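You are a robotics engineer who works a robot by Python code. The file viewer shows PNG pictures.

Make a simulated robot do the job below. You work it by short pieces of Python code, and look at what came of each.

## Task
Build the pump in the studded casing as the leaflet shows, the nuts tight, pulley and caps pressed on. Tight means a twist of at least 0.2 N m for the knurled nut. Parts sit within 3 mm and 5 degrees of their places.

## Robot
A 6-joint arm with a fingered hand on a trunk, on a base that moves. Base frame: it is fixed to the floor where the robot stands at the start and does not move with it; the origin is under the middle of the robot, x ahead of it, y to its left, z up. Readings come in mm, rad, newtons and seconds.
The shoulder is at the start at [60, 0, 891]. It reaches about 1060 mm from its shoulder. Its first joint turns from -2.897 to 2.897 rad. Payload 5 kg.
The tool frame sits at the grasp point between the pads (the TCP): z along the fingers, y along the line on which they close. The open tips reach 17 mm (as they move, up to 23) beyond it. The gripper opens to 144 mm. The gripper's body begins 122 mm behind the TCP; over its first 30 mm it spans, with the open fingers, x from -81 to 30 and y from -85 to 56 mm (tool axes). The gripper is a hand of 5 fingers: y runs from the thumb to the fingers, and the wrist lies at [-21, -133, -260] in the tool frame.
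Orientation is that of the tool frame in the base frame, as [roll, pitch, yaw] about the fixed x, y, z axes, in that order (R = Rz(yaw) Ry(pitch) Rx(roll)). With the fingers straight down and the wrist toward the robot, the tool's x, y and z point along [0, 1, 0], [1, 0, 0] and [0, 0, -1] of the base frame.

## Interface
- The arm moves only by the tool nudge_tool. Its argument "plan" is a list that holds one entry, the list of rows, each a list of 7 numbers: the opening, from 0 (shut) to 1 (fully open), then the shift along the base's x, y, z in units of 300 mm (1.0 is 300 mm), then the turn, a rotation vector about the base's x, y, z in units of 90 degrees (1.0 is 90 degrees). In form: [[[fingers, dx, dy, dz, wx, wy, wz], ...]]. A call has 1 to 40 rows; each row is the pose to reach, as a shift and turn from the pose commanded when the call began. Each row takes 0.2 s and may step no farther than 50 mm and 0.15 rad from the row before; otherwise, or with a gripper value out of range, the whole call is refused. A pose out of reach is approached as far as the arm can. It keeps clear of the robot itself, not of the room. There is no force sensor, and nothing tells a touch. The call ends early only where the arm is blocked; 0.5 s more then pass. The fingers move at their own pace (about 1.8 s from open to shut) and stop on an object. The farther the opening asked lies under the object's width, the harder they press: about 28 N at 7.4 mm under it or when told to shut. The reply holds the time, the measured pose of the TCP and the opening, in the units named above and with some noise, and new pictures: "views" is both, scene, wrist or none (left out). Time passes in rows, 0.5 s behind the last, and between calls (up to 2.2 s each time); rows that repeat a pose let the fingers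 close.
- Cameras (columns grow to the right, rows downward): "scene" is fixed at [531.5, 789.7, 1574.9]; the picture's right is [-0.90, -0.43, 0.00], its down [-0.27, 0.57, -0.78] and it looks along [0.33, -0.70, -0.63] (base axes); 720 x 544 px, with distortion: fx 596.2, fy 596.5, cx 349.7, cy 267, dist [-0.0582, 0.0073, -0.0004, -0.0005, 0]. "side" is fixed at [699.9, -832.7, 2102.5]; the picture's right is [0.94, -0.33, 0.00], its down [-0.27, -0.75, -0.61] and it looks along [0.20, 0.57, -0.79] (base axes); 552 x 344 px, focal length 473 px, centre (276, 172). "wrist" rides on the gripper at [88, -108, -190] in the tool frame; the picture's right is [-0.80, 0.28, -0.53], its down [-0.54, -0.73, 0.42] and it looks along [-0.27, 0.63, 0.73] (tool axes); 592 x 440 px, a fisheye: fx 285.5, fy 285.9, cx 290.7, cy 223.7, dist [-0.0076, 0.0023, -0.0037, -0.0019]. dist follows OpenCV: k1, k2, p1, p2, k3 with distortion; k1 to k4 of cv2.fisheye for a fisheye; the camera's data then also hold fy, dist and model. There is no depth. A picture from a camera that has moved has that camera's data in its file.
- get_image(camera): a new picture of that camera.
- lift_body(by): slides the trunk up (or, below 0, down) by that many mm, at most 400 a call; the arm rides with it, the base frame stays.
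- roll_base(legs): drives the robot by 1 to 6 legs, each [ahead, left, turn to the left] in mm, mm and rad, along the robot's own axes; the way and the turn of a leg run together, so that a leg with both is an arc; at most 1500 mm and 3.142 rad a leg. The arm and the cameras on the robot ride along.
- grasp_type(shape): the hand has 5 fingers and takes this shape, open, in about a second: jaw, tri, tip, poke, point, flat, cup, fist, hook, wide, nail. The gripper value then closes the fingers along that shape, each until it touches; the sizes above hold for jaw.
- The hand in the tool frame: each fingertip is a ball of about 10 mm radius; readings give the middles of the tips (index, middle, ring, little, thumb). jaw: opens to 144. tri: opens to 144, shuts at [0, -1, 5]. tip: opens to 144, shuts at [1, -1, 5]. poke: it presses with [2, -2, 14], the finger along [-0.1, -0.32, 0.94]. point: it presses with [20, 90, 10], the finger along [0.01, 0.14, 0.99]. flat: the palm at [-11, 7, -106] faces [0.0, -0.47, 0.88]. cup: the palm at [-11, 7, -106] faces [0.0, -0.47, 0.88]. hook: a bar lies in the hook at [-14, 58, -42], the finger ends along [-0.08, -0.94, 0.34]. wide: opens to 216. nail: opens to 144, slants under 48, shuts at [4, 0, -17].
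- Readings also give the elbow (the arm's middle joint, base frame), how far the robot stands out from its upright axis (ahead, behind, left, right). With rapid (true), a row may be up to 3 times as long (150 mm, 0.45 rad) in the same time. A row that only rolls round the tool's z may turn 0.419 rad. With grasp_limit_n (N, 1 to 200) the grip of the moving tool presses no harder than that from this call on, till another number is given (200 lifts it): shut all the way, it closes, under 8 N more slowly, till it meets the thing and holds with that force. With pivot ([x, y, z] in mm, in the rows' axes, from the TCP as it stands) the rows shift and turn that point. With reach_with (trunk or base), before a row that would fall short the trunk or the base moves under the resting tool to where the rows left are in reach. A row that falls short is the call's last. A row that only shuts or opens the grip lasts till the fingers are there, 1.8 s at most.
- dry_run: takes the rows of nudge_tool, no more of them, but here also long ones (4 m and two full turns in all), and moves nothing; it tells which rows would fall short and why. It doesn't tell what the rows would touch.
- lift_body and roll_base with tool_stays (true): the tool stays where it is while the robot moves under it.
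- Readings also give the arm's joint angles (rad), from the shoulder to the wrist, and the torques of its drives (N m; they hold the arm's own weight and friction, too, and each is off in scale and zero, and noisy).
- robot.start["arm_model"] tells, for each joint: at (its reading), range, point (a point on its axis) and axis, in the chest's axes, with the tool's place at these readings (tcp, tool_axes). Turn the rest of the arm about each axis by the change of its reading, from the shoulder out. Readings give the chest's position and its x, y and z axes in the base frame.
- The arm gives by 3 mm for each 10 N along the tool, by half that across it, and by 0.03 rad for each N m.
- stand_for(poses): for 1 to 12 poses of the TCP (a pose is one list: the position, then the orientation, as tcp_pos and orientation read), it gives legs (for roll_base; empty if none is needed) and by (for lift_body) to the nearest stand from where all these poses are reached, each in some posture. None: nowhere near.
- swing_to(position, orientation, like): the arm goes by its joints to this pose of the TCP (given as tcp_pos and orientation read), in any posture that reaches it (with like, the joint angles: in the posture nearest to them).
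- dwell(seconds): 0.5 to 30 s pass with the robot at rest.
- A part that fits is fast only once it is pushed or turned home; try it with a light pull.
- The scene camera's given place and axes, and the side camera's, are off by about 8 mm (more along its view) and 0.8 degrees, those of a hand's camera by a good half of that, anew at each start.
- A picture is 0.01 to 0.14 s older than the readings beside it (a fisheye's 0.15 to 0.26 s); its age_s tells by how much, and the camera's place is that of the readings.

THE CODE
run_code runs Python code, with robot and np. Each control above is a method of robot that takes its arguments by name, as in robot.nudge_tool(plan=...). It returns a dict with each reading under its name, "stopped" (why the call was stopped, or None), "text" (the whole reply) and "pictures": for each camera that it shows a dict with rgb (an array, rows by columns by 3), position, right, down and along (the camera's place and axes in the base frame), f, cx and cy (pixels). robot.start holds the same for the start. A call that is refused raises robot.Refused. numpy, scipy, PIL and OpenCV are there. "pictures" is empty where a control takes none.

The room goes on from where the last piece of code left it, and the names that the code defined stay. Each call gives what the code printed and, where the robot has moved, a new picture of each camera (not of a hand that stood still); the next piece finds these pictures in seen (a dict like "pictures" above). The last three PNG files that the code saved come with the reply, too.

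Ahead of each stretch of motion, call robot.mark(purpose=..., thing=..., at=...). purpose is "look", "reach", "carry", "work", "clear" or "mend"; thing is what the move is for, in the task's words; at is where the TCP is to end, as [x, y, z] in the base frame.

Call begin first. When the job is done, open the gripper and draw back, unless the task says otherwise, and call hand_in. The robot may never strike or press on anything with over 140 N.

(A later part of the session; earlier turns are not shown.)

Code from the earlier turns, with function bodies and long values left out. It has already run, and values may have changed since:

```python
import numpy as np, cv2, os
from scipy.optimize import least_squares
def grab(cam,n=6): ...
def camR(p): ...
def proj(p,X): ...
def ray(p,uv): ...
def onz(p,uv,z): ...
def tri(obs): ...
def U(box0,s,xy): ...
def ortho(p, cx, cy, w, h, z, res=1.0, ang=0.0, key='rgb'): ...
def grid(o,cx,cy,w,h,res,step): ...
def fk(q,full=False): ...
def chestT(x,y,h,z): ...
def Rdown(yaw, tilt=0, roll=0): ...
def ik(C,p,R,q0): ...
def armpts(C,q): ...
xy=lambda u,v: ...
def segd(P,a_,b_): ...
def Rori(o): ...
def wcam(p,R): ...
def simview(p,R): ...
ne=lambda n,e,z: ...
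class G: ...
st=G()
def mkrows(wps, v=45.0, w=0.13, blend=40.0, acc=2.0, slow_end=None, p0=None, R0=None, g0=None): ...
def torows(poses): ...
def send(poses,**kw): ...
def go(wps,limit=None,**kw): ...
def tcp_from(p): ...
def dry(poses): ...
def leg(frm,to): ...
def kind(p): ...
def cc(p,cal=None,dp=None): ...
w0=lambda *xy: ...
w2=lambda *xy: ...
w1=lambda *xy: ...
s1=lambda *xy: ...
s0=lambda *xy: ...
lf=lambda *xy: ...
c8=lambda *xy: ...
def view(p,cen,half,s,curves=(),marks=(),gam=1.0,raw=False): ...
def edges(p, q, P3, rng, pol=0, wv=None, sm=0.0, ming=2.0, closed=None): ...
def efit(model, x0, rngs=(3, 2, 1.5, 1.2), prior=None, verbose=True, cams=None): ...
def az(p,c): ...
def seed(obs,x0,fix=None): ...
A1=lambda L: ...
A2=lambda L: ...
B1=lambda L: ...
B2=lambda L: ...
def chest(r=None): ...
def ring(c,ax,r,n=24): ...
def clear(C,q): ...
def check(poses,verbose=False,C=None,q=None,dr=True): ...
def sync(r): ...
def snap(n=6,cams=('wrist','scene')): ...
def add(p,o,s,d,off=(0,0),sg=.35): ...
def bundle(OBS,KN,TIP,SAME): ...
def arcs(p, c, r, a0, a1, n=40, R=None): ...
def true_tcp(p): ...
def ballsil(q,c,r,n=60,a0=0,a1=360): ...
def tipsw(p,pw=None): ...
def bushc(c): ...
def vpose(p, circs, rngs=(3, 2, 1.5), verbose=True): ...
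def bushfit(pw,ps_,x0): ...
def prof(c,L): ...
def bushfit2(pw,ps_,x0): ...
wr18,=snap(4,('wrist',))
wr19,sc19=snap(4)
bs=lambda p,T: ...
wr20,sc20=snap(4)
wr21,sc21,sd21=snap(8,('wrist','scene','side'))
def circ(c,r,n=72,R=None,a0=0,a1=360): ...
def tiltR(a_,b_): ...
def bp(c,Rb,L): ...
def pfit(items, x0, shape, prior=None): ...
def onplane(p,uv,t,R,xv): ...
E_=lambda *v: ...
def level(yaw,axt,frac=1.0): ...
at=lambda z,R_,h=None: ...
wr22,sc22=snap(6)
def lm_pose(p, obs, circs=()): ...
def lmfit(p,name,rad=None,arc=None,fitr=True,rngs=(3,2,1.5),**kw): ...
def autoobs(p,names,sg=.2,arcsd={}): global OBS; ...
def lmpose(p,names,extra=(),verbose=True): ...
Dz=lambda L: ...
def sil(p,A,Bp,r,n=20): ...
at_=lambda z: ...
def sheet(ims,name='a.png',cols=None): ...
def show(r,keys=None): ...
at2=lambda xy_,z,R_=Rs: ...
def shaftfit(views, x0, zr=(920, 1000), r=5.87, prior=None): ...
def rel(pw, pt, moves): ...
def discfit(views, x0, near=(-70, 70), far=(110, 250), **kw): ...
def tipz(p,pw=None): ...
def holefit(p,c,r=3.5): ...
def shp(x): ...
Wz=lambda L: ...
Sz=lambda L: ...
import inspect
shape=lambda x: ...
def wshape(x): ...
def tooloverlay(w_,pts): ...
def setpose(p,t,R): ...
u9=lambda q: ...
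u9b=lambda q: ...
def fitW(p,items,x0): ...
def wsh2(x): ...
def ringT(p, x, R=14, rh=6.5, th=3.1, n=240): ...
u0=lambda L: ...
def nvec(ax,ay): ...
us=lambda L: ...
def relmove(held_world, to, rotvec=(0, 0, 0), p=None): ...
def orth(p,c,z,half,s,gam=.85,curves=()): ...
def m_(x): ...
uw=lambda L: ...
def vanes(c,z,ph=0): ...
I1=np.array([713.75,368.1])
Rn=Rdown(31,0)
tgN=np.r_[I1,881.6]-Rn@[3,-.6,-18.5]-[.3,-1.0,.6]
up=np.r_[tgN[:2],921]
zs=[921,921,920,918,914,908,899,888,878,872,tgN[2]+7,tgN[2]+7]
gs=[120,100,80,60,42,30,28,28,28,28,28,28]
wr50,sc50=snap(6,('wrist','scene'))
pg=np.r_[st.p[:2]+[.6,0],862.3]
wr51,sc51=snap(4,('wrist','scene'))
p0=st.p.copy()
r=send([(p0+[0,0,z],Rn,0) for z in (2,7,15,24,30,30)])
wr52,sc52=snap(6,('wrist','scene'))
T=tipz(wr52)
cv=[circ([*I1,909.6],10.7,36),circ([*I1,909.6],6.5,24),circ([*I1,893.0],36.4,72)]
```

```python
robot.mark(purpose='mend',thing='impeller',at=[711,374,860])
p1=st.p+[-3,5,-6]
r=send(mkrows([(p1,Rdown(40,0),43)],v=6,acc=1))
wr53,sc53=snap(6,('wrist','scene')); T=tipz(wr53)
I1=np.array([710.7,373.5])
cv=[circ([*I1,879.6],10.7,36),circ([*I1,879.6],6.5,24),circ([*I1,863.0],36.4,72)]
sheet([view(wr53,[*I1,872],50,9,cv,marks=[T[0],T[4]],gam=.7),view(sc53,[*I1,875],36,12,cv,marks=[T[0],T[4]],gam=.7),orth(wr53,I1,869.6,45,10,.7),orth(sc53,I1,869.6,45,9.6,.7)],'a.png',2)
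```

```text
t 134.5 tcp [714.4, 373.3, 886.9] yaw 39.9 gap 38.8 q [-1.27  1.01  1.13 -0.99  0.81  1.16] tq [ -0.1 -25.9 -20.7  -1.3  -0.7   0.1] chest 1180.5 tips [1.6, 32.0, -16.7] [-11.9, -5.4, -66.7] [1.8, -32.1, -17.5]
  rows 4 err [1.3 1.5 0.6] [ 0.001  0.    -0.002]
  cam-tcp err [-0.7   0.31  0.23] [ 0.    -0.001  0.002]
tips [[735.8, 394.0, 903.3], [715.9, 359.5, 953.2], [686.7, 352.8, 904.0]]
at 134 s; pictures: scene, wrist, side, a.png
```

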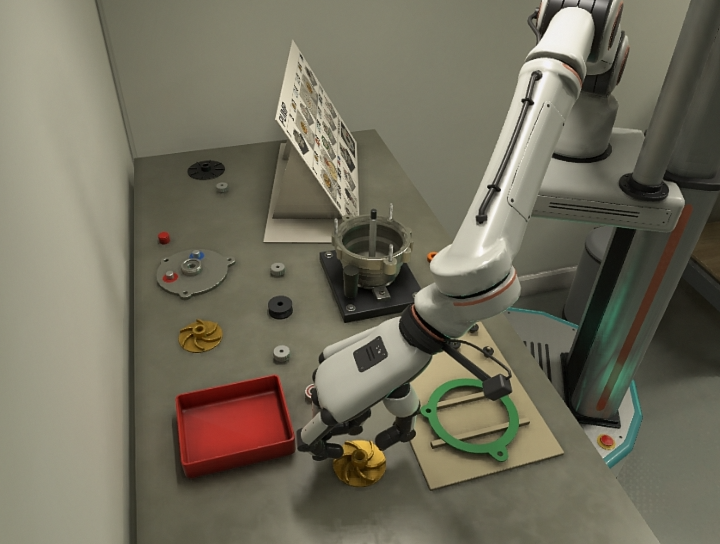

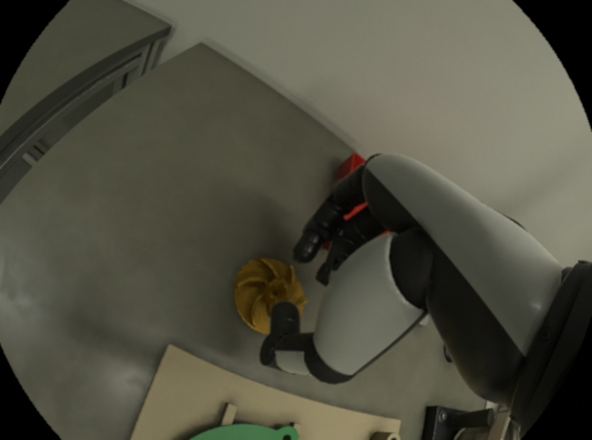

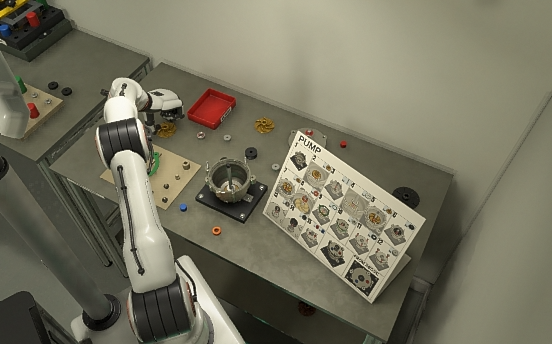

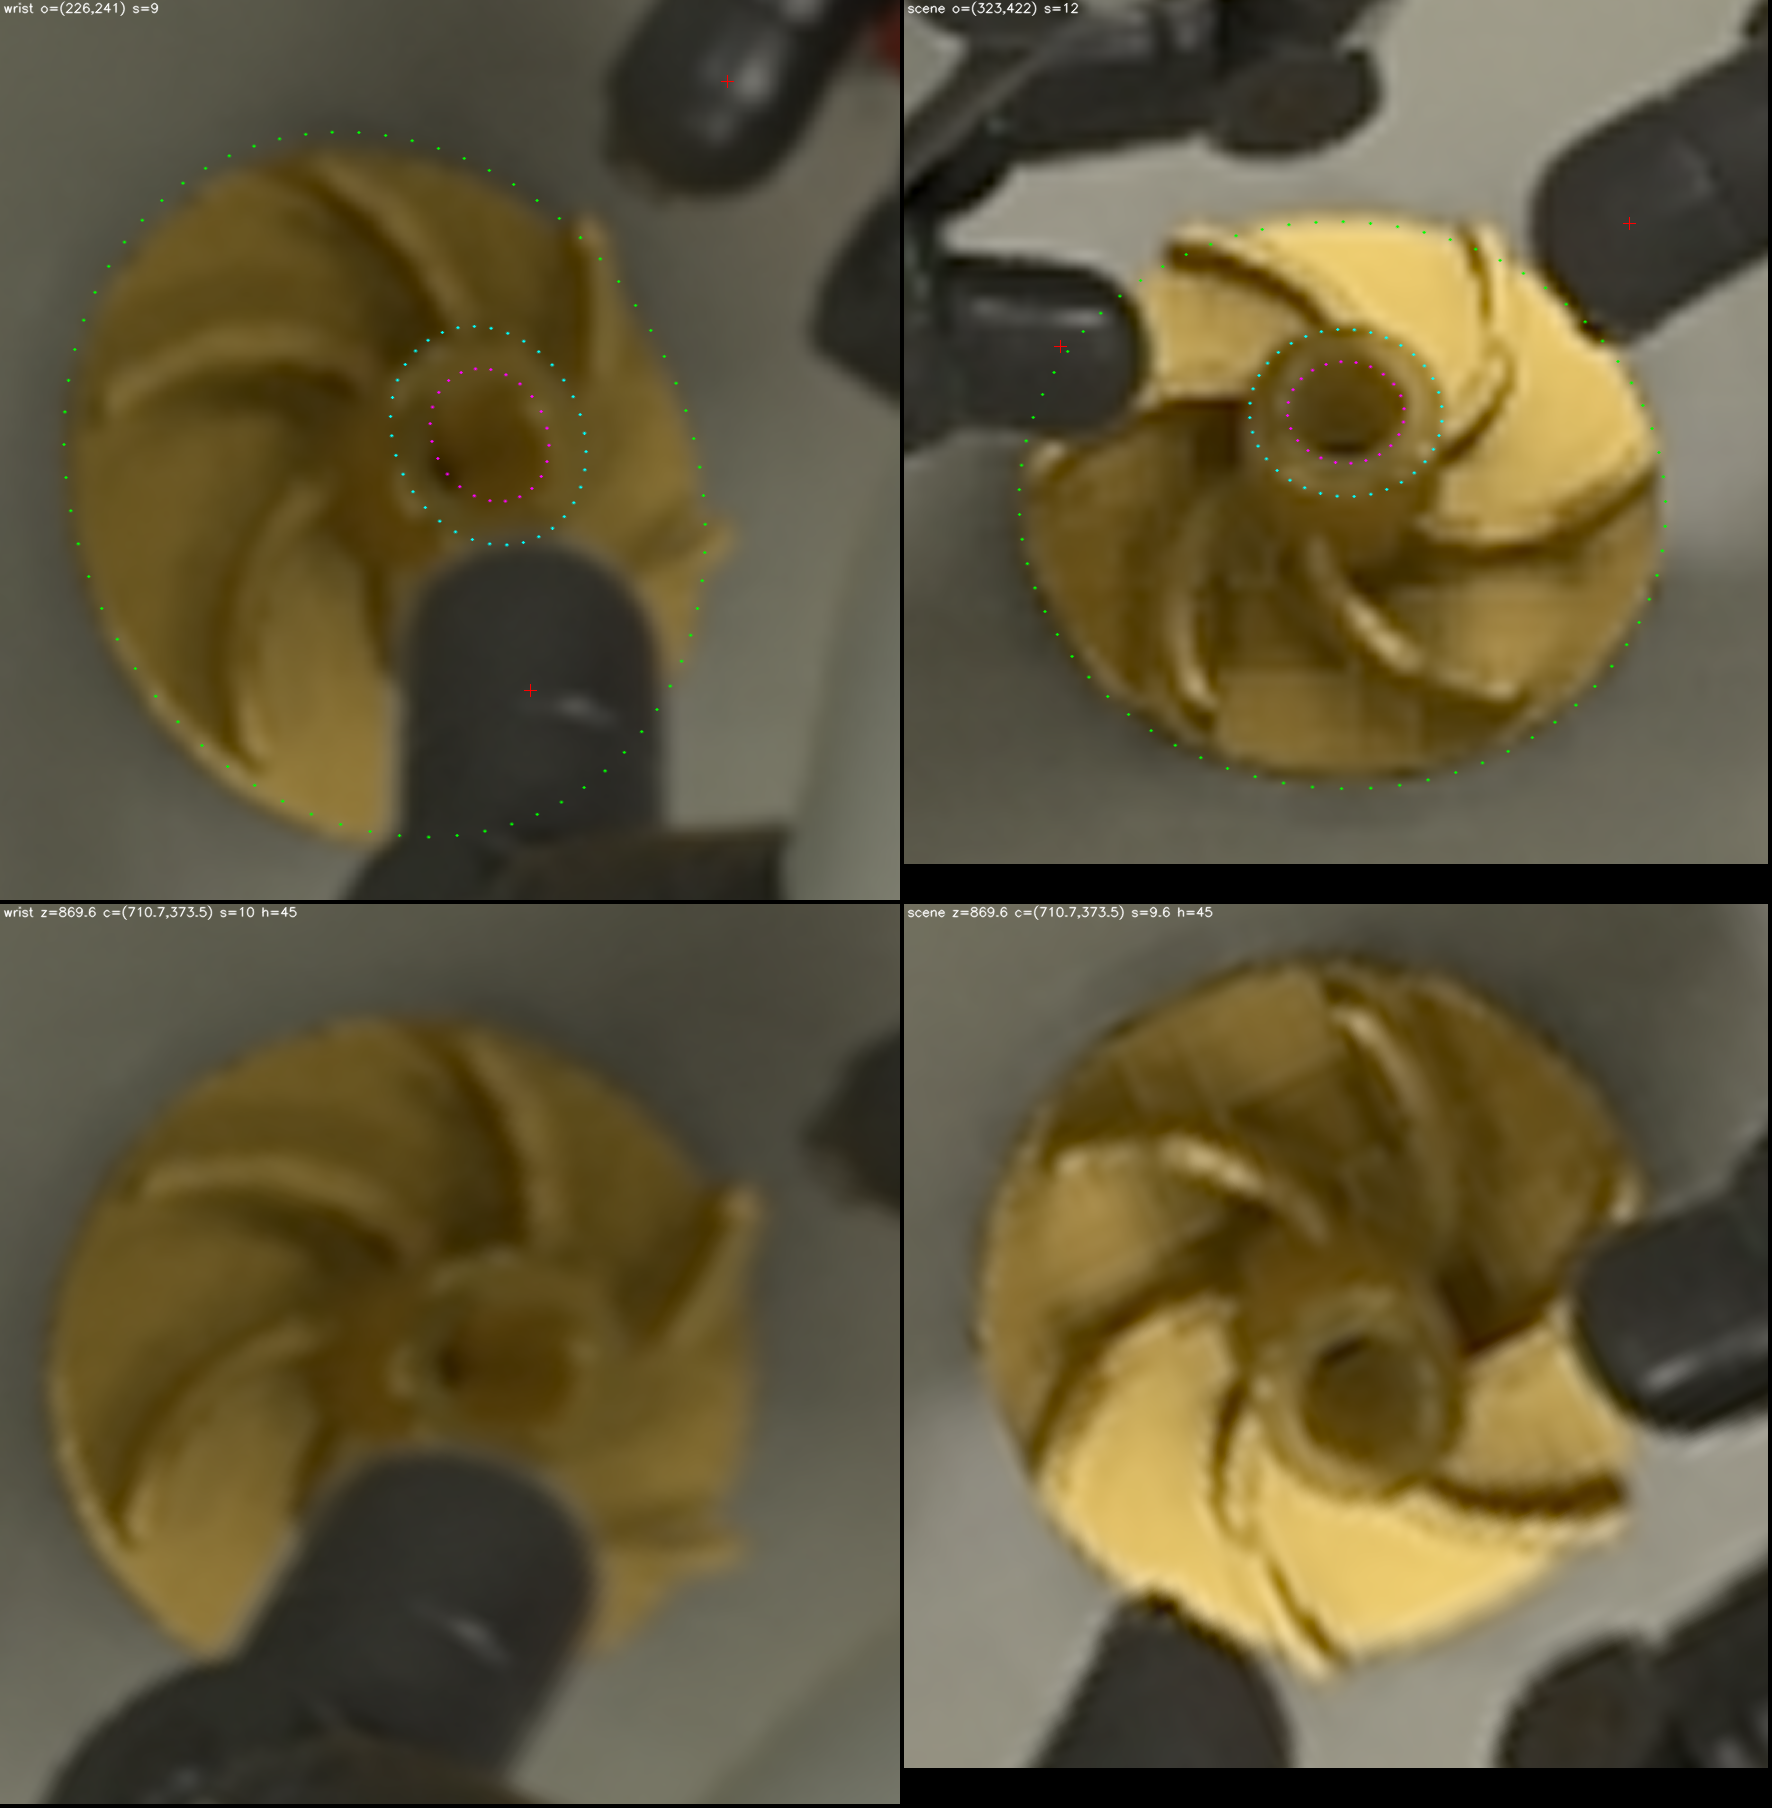

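```python
ims=[]
for w_,s_ in [(wr18,None),(wr19,sc19),(wr20,sc20),(wr21,sc21),(wr22,sc22)]:
    T=tipsw(w_); m=(T[0]+T[4])/2
    ims.append(view(w_,m,32,9,marks=[T[4],T[0]],gam=.7))
T=tipsw(wr21); m=(T[0]+T[4])/2
ims.append(view(sc21,m,18,16,marks=[T[4],T[0]],gam=.7))
sheet(ims,'a.png',3)
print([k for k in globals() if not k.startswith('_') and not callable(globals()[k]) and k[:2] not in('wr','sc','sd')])
```

```text
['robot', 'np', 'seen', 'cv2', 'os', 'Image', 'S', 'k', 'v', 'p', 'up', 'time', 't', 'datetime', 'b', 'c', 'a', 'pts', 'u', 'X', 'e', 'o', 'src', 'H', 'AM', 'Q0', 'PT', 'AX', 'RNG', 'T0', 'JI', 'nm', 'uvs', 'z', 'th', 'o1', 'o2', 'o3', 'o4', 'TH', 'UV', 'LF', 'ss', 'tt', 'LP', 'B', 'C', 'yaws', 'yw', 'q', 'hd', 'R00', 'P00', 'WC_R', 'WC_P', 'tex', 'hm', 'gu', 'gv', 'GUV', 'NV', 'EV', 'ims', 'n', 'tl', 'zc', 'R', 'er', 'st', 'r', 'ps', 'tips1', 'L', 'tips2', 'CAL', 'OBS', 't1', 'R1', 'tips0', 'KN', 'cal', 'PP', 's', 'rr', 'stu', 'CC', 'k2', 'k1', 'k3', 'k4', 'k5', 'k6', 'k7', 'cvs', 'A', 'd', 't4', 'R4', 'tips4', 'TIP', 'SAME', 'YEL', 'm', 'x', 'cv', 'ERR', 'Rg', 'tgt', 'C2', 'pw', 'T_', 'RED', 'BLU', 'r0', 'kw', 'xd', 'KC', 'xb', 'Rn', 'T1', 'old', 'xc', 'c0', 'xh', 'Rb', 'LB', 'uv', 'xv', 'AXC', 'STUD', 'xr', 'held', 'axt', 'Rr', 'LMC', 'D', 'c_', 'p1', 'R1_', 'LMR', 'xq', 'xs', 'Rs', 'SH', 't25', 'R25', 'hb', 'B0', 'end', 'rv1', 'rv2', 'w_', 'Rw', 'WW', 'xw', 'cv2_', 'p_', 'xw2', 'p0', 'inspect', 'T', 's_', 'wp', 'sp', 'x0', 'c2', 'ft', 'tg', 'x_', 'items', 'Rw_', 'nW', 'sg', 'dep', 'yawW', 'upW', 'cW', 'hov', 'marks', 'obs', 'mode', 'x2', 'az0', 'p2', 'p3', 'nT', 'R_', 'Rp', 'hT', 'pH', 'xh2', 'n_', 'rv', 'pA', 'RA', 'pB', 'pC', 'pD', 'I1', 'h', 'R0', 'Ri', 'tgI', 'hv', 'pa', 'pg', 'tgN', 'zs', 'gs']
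at 134 s; pictures: a.png
```

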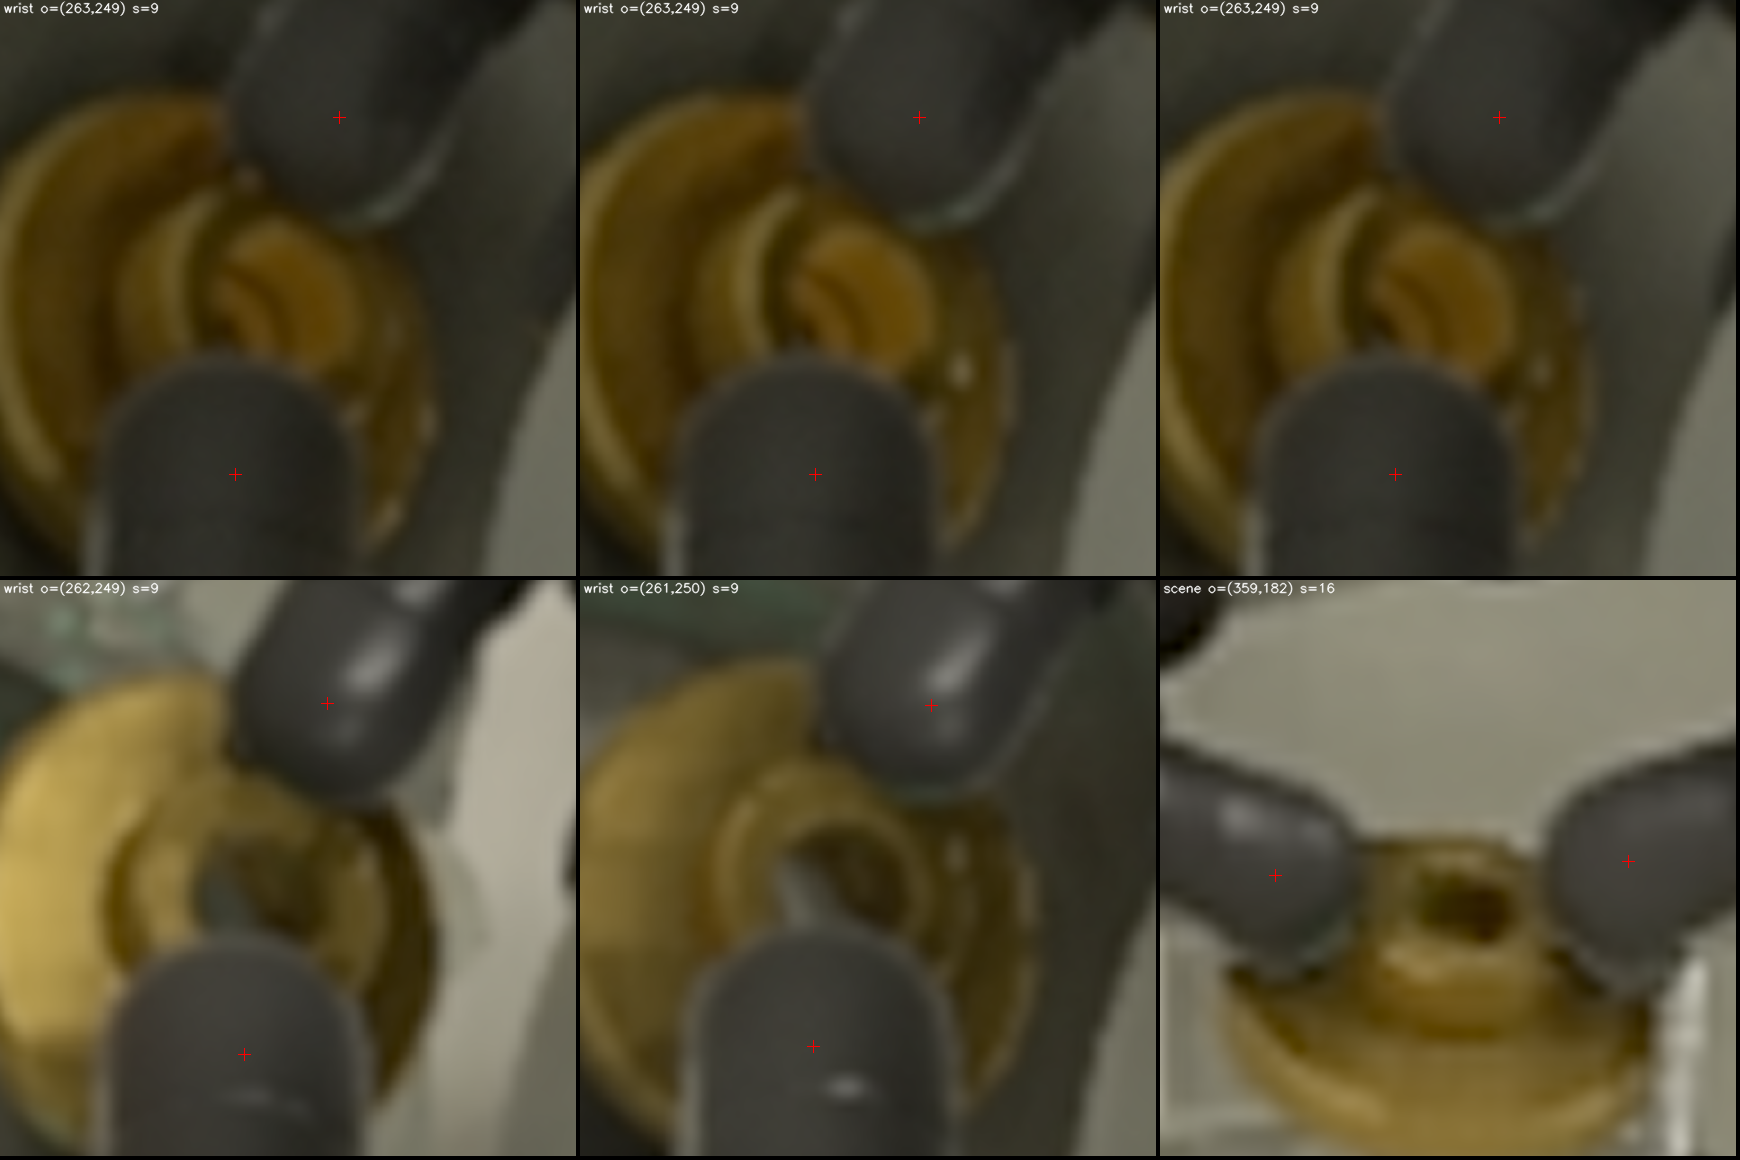

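```python
for k in ('xb','xv','xr','held','axt','xd','xc','xq'): print(k,np.round(globals()[k],2))
def bushT(p,x):
    t,Rt=true_tcp(p); nn=nvec(x[3],x[4]); nw=Rt@nn; e1=np.cross(Rt[:,1],nw); e1/=np.linalg.norm(e1); M=np.stack([e1,np.cross(nw,e1),nw],1); c=t+Rt@x[:3]
    return [circ(c,6.5,120,M),circ(c,x[5],120,M),circ(c-nw*x[7],x[6],240,M)]
u20=lambda L:[U((263,249),9,(q[0]-1160,q[1])) for q in L]
it20=[(wr20,0,u20([(1372,290),(1400,228),(1450,222),(1512,300),(1500,360)])),(wr20,1,u20([(1335,290),(1352,215),(1380,185),(1345,350)])),(wr20,2,u20([(1330,92),(1240,115),(1180,185),(1160,420),(1215,520),(1590,380),(1575,290),(1540,530)]))]
x20=pfit(it20,[3,-1,-15,0,0,11,23,9.2],lambda x:bushT(wr20,x),prior=np.array([3,1.5,3,2,2,1,1,.3]))
u21=lambda L:[U((262,249),9,(q[0],q[1]-580)) for q in L]; s21=lambda L:[U((359,182),16,(q[0]-1160,q[1]-580)) for q in L]
it21=[(wr21,0,u21([(192,890),(215,840),(260,832),(310,860),(328,915)])),(wr21,1,u21([(385,920),(360,835),(130,900),(160,790)])),(wr21,2,u21([(180,672),(80,698),(15,770),(25,1060),(437,960),(405,830),(385,1100)])),
      (sc21,0,s21([(1412,900),(1512,912),(1465,942),(1460,868)])),(sc21,1,s21([(1450,978),(1450,838)]))]
x21=pfit(it21,x20,lambda x:bushT(wr21,x),prior=np.array([5,2,5,15,15,.3,.3,.3]))
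```

```text
xb [1198.03    9.  ]
xv 5
xr [966.26  63.86]
held [ 2.17  4.45 14.04]
axt [ 0.08  0.55 -0.83]
xd [1368.95 -176.29   44.19  861.48]
xc [852.58  22.94 889.17  23.95 892.23  35.6  955.79  52.98]
xq [852.92  22.26 886.76   2.86   5.01]
pfit [  6.87  -6.3  -24.61   1.54  -0.31  10.79  22.58  11.22] res [ 0.5  0.8  0.9  0.4  0.5 -0.5 -0.2  0.4  0.2 -0.  -0.1 -1.1  0.3  1.3 -0.1 -0.1 -0.   0.4 -1.1 -1.   0.2 -0.  -0.1 -0.1  2. ]
pfit [  3.71  -2.58 -12.91   5.59  -8.16  12.17  23.08  10.62] res [-0.1  0.  -0.5 -0.2  0.2  0.2 -0.3  0.1  1.1  0.5  0.6 -0.4 -0.5  0.3 -0.5  0.6 -0.8 -0.6 -0.2 -0.2  0.  -0.5 -0.2  0.6  0.7  0.1 -0.2  1.4  0.5 -0.6]
at 134 s; pictures: none, as the robot has not moved
```

```python
uw=lambda L:[U((226,241),9,q) for q in L]; us=lambda L:[U((323,422),12,(q[0]-904,q[1])) for q in L]
def impsh(x): return [circ([x[0],x[1],863.0],36.3,300),circ([x[0],x[1],879.6],6.4,100),circ([x[0],x[1],861.3],36.0,300)]
xa=pfit([(wr53,0,uw([(380,150),(490,178),(200,195),(690,450)])),(wr53,2,uw([(72,440),(100,620),(200,760),(340,842)])),(wr53,1,uw([(432,450),(490,372),(547,440),(500,505)]))],I1,impsh)
xs_=pfit([(sc53,0,us([(1340,212),(1600,350),(1660,480)])),(sc53,2,us([(1022,520),(1100,685),(1340,780),(1600,670)])),(sc53,1,us([(1288,405),(1405,408),(1345,455),(1345,360)]))],I1,impsh)
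t,R=true_tcp(wr53); print(t-st.p)
I1=xa.copy(); Rn=Rdown(47,0)
pg=np.r_[I1,0]-Rn@[3.5,-.8,0]-(t-st.p); pg[2]=860.0
ps=mkrows([(pg+[0,0,12],Rn,36),(pg,Rn,36)],v=8,blend=4,acc=1,slow_end=(4,2))
r=send(ps)
wr54,sc54=snap(6,('wrist','scene')); T=tipz(wr54)
cv=[circ([*I1,879.6],10.7,36),circ([*I1,879.6],6.5,24),circ([*I1,863.0],36.4,72)]
sheet([view(wr54,[*I1,879],50,9,cv,marks=[T[0],T[4]],gam=.7),view(sc54,[*I1,878],36,12,cv,marks=[T[0],T[4]],gam=.7)],'a.png',2)
```

```text
pfit [710.37 372.2 ] res [-0.3  0.4 -0.8 -0.6 -0.9 -0.1  0.1  0.6  0.3  1.2 -0.2 -1. ]
pfit [711.29 372.7 ] res [ 0.2 -0.8 -0.1 -0.  -0.1 -0.4 -0.1 -0.2  0.3  0.1 -0.5]
[-0.696  0.307  0.227]
t 136.3 tcp [714.9, 369.8, 862.6] yaw 46.8 gap 37.0 q [-1.25  1.02  1.18 -0.97  0.66  1.14] tq [  0.1 -23.9 -18.9  -0.9  -0.6  -0.1] chest 1180.6 tips [2.9, 28.1, -16.0] [-11.9, -5.4, -66.7] [1.7, -29.0, -18.7]
  rows 8 err [ 0.7 -0.3  2.6] [-0.    -0.001 -0.004]
  cam-tcp err [ 0.49 -0.55  1.71] [-0.     0.    -0.002]
tips [[731.8, 392.0, 877.7], [719.7, 357.5, 928.4], [693.6, 349.5, 880.4]]
at 136 s; pictures: scene, wrist, side, a.png
```

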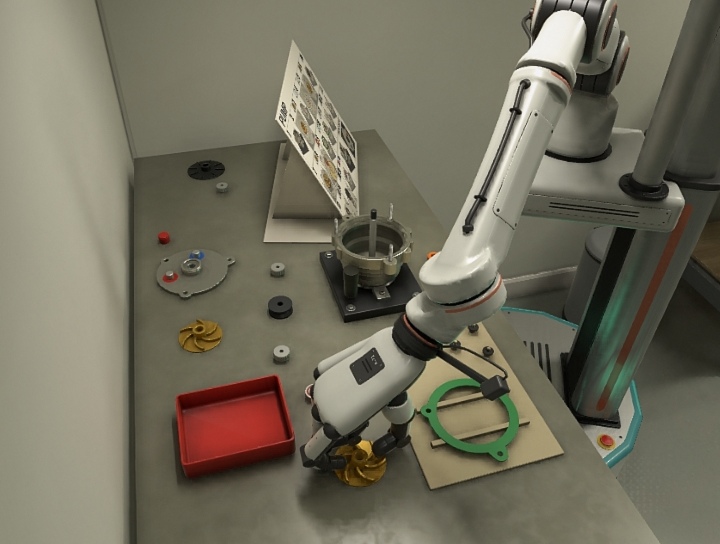

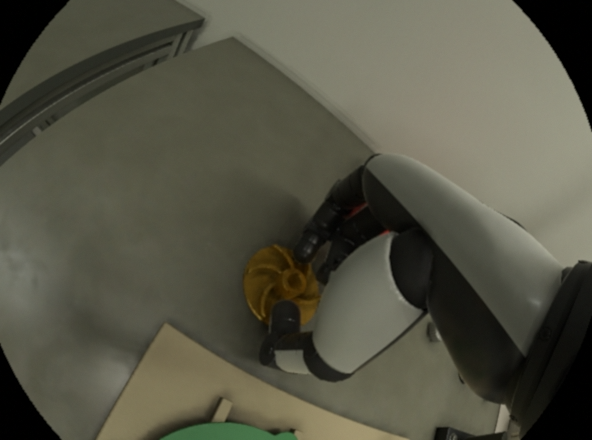

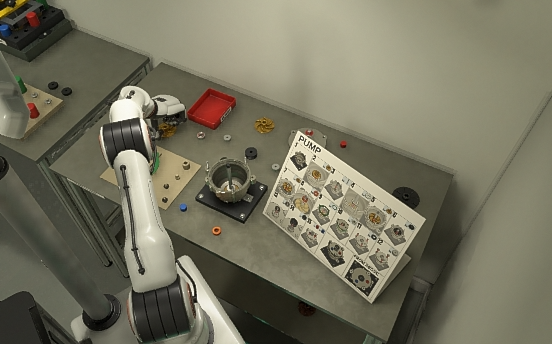

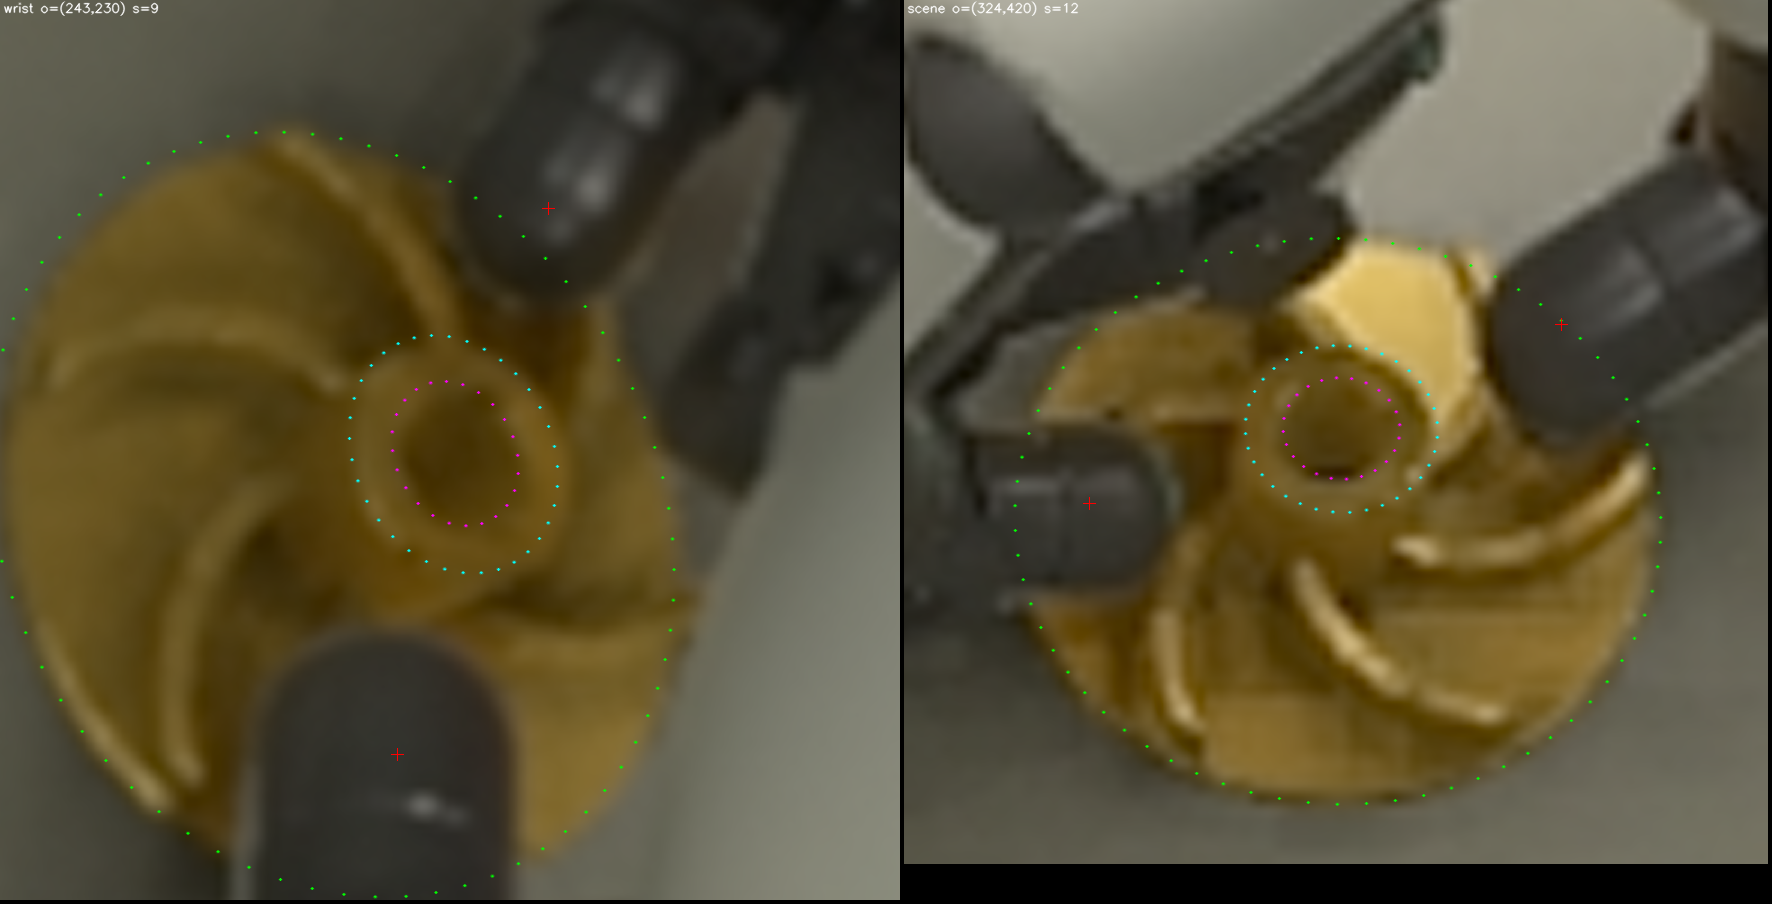

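```python
uw=lambda L:[U((243,230),9,q) for q in L]; us=lambda L:[U((324,420),12,(q[0]-904,q[1])) for q in L]
def impsh2(x): return [circ([x[0],x[1],863.0],36.0,300),circ([x[0],x[1],879.6],6.3,100),circ([x[0],x[1],861.3],36.0,300),circ([x[0],x[1],879.6],10.9,100)]
xa=pfit([(wr54,0,uw([(200,157),(380,158),(688,580),(655,700),(580,815)])),(wr54,2,uw([(10,480),(40,660),(140,795),(60,275)])),(wr54,1,uw([(400,450),(450,388),(520,455),(470,525)])),(wr54,3,uw([(356,450),(572,465),(480,578),(440,345)]))],I1,impsh2)
t,R=true_tcp(wr54); print('hub in tool',R.T@(np.r_[xa,879.6]-t))
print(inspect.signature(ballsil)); 
# ball centres from silhouettes
q=cc(wr54)
def ballfit(p,uvs,c0,r):
    q=cc(p); d=ray(q,uvs); t,R=true_tcp(p)
    def f(x):
        c=t+R@x-q['position']; dist=np.linalg.norm(np.cross(d/np.linalg.norm(d,axis=1)[:,None],c),axis=1)
        return np.r_[(dist-r)/.15,(x-c0)/[.6,.6,.6]]
    s=least_squares(f,c0); print('ball',s.x.round(2),(s.fun[:-3]*.15).round(2)); return s.x
ft=np.array(wr54['rd']['fingertips'])
bi=ballfit(wr54,uw([(453,205),(470,270),(545,308),(610,288),(650,230)]),ft[0],8.5)
bt=ballfit(wr54,uw([(385,622),(300,655),(470,655),(250,750),(520,750)]),ft[4],9.6)
```

```text
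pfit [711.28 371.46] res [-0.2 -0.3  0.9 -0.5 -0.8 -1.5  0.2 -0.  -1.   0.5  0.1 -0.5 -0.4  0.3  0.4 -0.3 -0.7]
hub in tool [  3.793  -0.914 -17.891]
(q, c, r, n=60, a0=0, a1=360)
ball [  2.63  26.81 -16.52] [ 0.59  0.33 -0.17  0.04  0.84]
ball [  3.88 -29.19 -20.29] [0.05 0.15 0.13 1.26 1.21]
at 136 s; pictures: none, as the robot has not moved
```

```python
pg=st.p.copy()
r=send([(pg,Rn,28),(pg,Rn,0),(pg,Rn,0),(pg,Rn,0),(pg,Rn,0),(pg,Rn,0)],grasp_limit_n=12)
wr55,sc55=snap(6,('wrist','scene')); T=tipz(wr55); print(np.linalg.norm(T[0]-T[4]))
I1=xa.copy(); cv=[circ([*I1,879.6],10.9,36),circ([*I1,879.6],6.5,24),circ([*I1,863.0],36.0,72)]
sheet([view(wr55,[*I1,879],50,9,cv,marks=[T[0],T[4]],gam=.7),view(sc55,[*I1,878],36,12,cv,marks=[T[0],T[4]],gam=.7)],'a.png',2)
```

```text
t 138.4 tcp [715.1, 369.0, 861.5] yaw 46.7 gap 18.9 q [-1.25  1.02  1.18 -0.97  0.66  1.14] tq [ -0.4 -24.4 -19.   -0.9  -0.5   0. ] chest 1180.5 tips [3.9, 18.2, -16.8] [-11.6, -4.0, -83.4] [3.4, -18.0, -19.2]
  rows 6 err [ 0.9 -1.1  1.5] [-0.    -0.001 -0.006]
  cam-tcp err [-0.   -0.18  1.55] [-0.    -0.001 -0.002]
tips [[723.8, 385.9, 878.3], [719.8, 359.1, 945.0], [699.4, 359.1, 880.7]]
36.28291609008297
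at 138 s; pictures: scene, wrist, side, a.png
```

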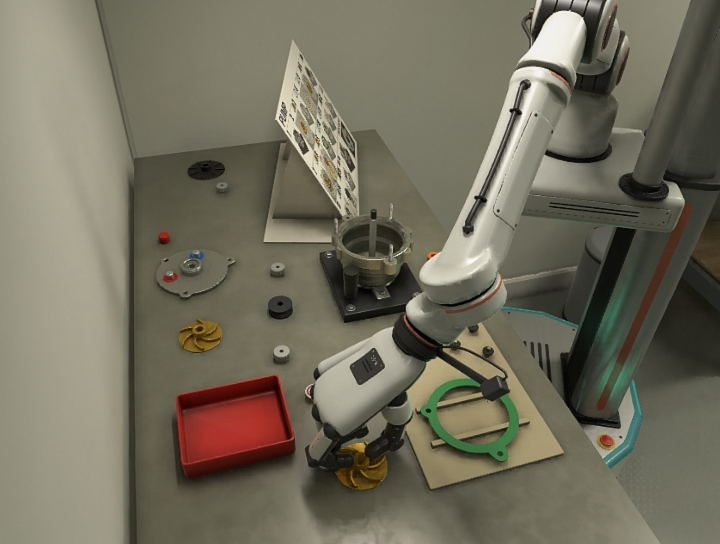

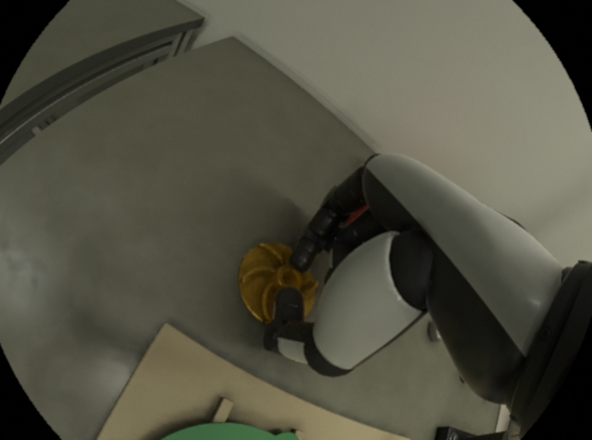

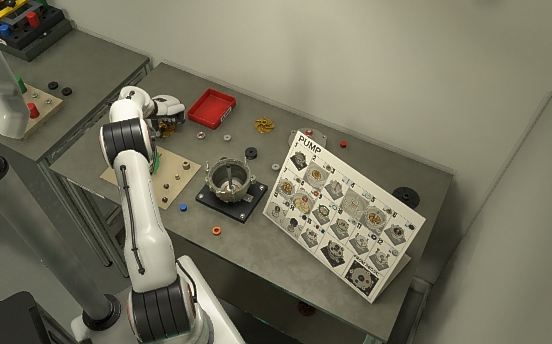

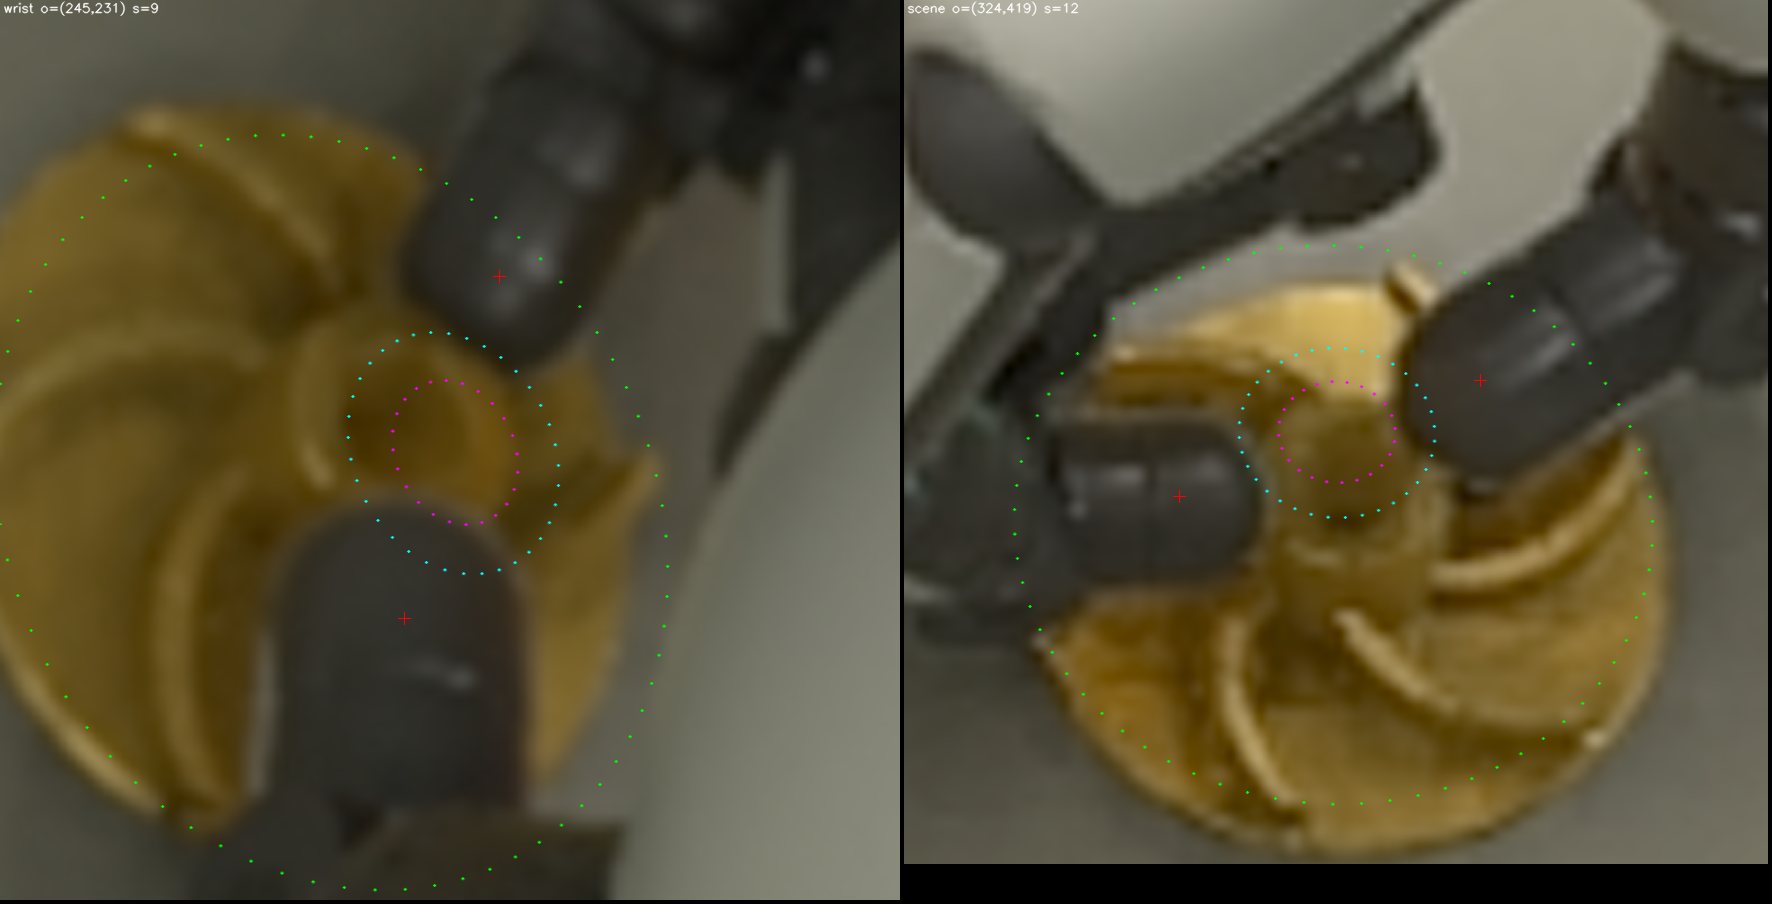

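```python
from scipy.ndimage import map_coordinates
def vanefit(p,c0,ph0,ks=None):
    # brightness along vane tops minus beside them, over centre and phase
    q=cc(p); g=p['f32'][...,0]*.6+p['f32'][...,1]*.4-p['f32'][...,2]*.5
    best=None
    return g
ims=[]
for s_,c_,ph in [(sc50,(713.75,368.1),0),(sc51,(712.6,370.2),8),(sc54,(711.3,372.4),5),(sc55,(708.2,375.6),22)]:
    ims.append(orth(s_,c_,869.6,42,11,.6,curves=[vanes(c_,869.6,ph)]))
sheet(ims,'a.png',2)
```

```text
at 138 s; pictures: a.png
```

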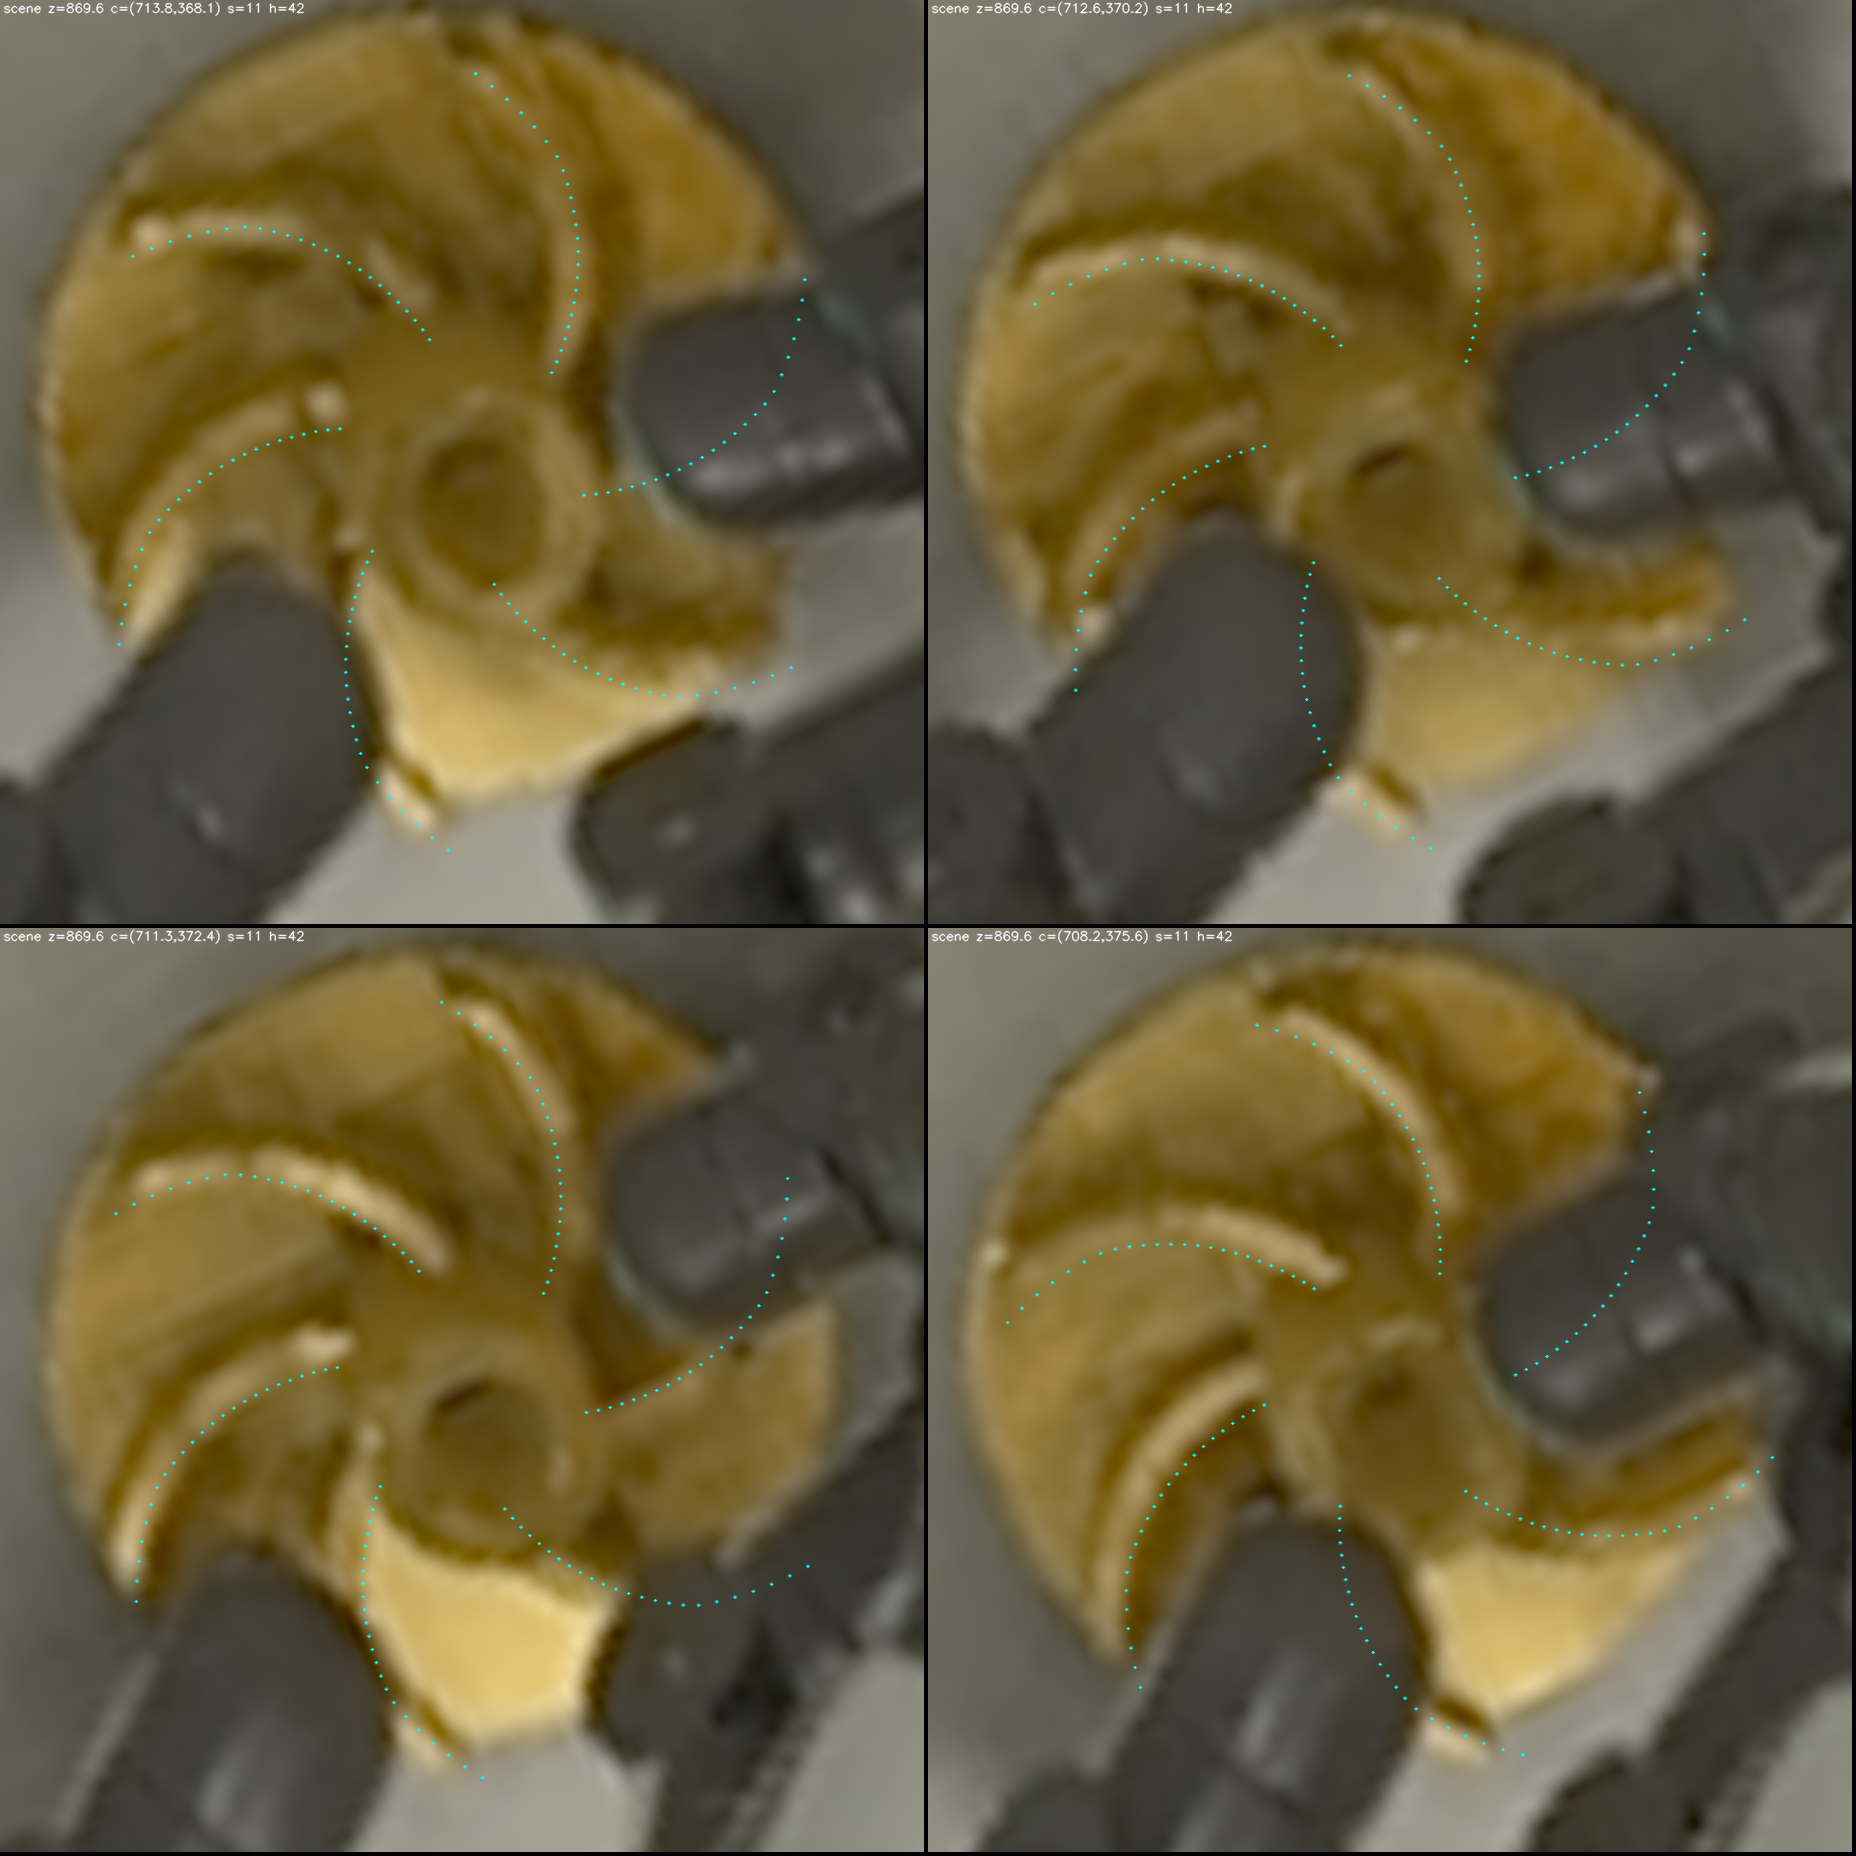

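```python
robot.mark(purpose='carry',thing='impeller',at=[852,23,1030])
p0=st.p.copy()
r=send([(p0+[0,0,z],Rn,0) for z in (1.5,3.5,6,8,8)])
wr56,sc56=snap(6,('wrist','scene')); T=tipz(wr56); print(np.linalg.norm(T[0]-T[4]))
sheet([view(wr55,(295,281),55,8,gam=.7),view(wr56,(295,281),55,8,gam=.7),view(sc55,(360,462),36,12,gam=.7),view(sc56,(360,462),36,12,gam=.7)],'a.png',2)
```

```text
t 139.9 tcp [715.0, 370.0, 867.9] yaw 46.7 gap 13.9 q [-1.25  1.01  1.18 -0.96  0.67  1.13] tq [ -0.1 -25.3 -19.8  -1.   -0.7  -0. ] chest 1180.5 tips [4.3, 16.2, -16.2] [-11.9, -3.2, -82.1] [4.0, -17.9, -17.8]
  rows 5 err [ 0.8 -0.1 -0.1] [-0.    -0.001 -0.006]
  cam-tcp err [ 1.54 -0.55  1.55] [-0.003  0.001 -0.001]
tips [[723.7, 384.4, 885.7], [722.3, 359.3, 951.7], [700.6, 359.3, 887.4]]
34.138834192162975
at 140 s; pictures: scene, wrist, side, a.png
```

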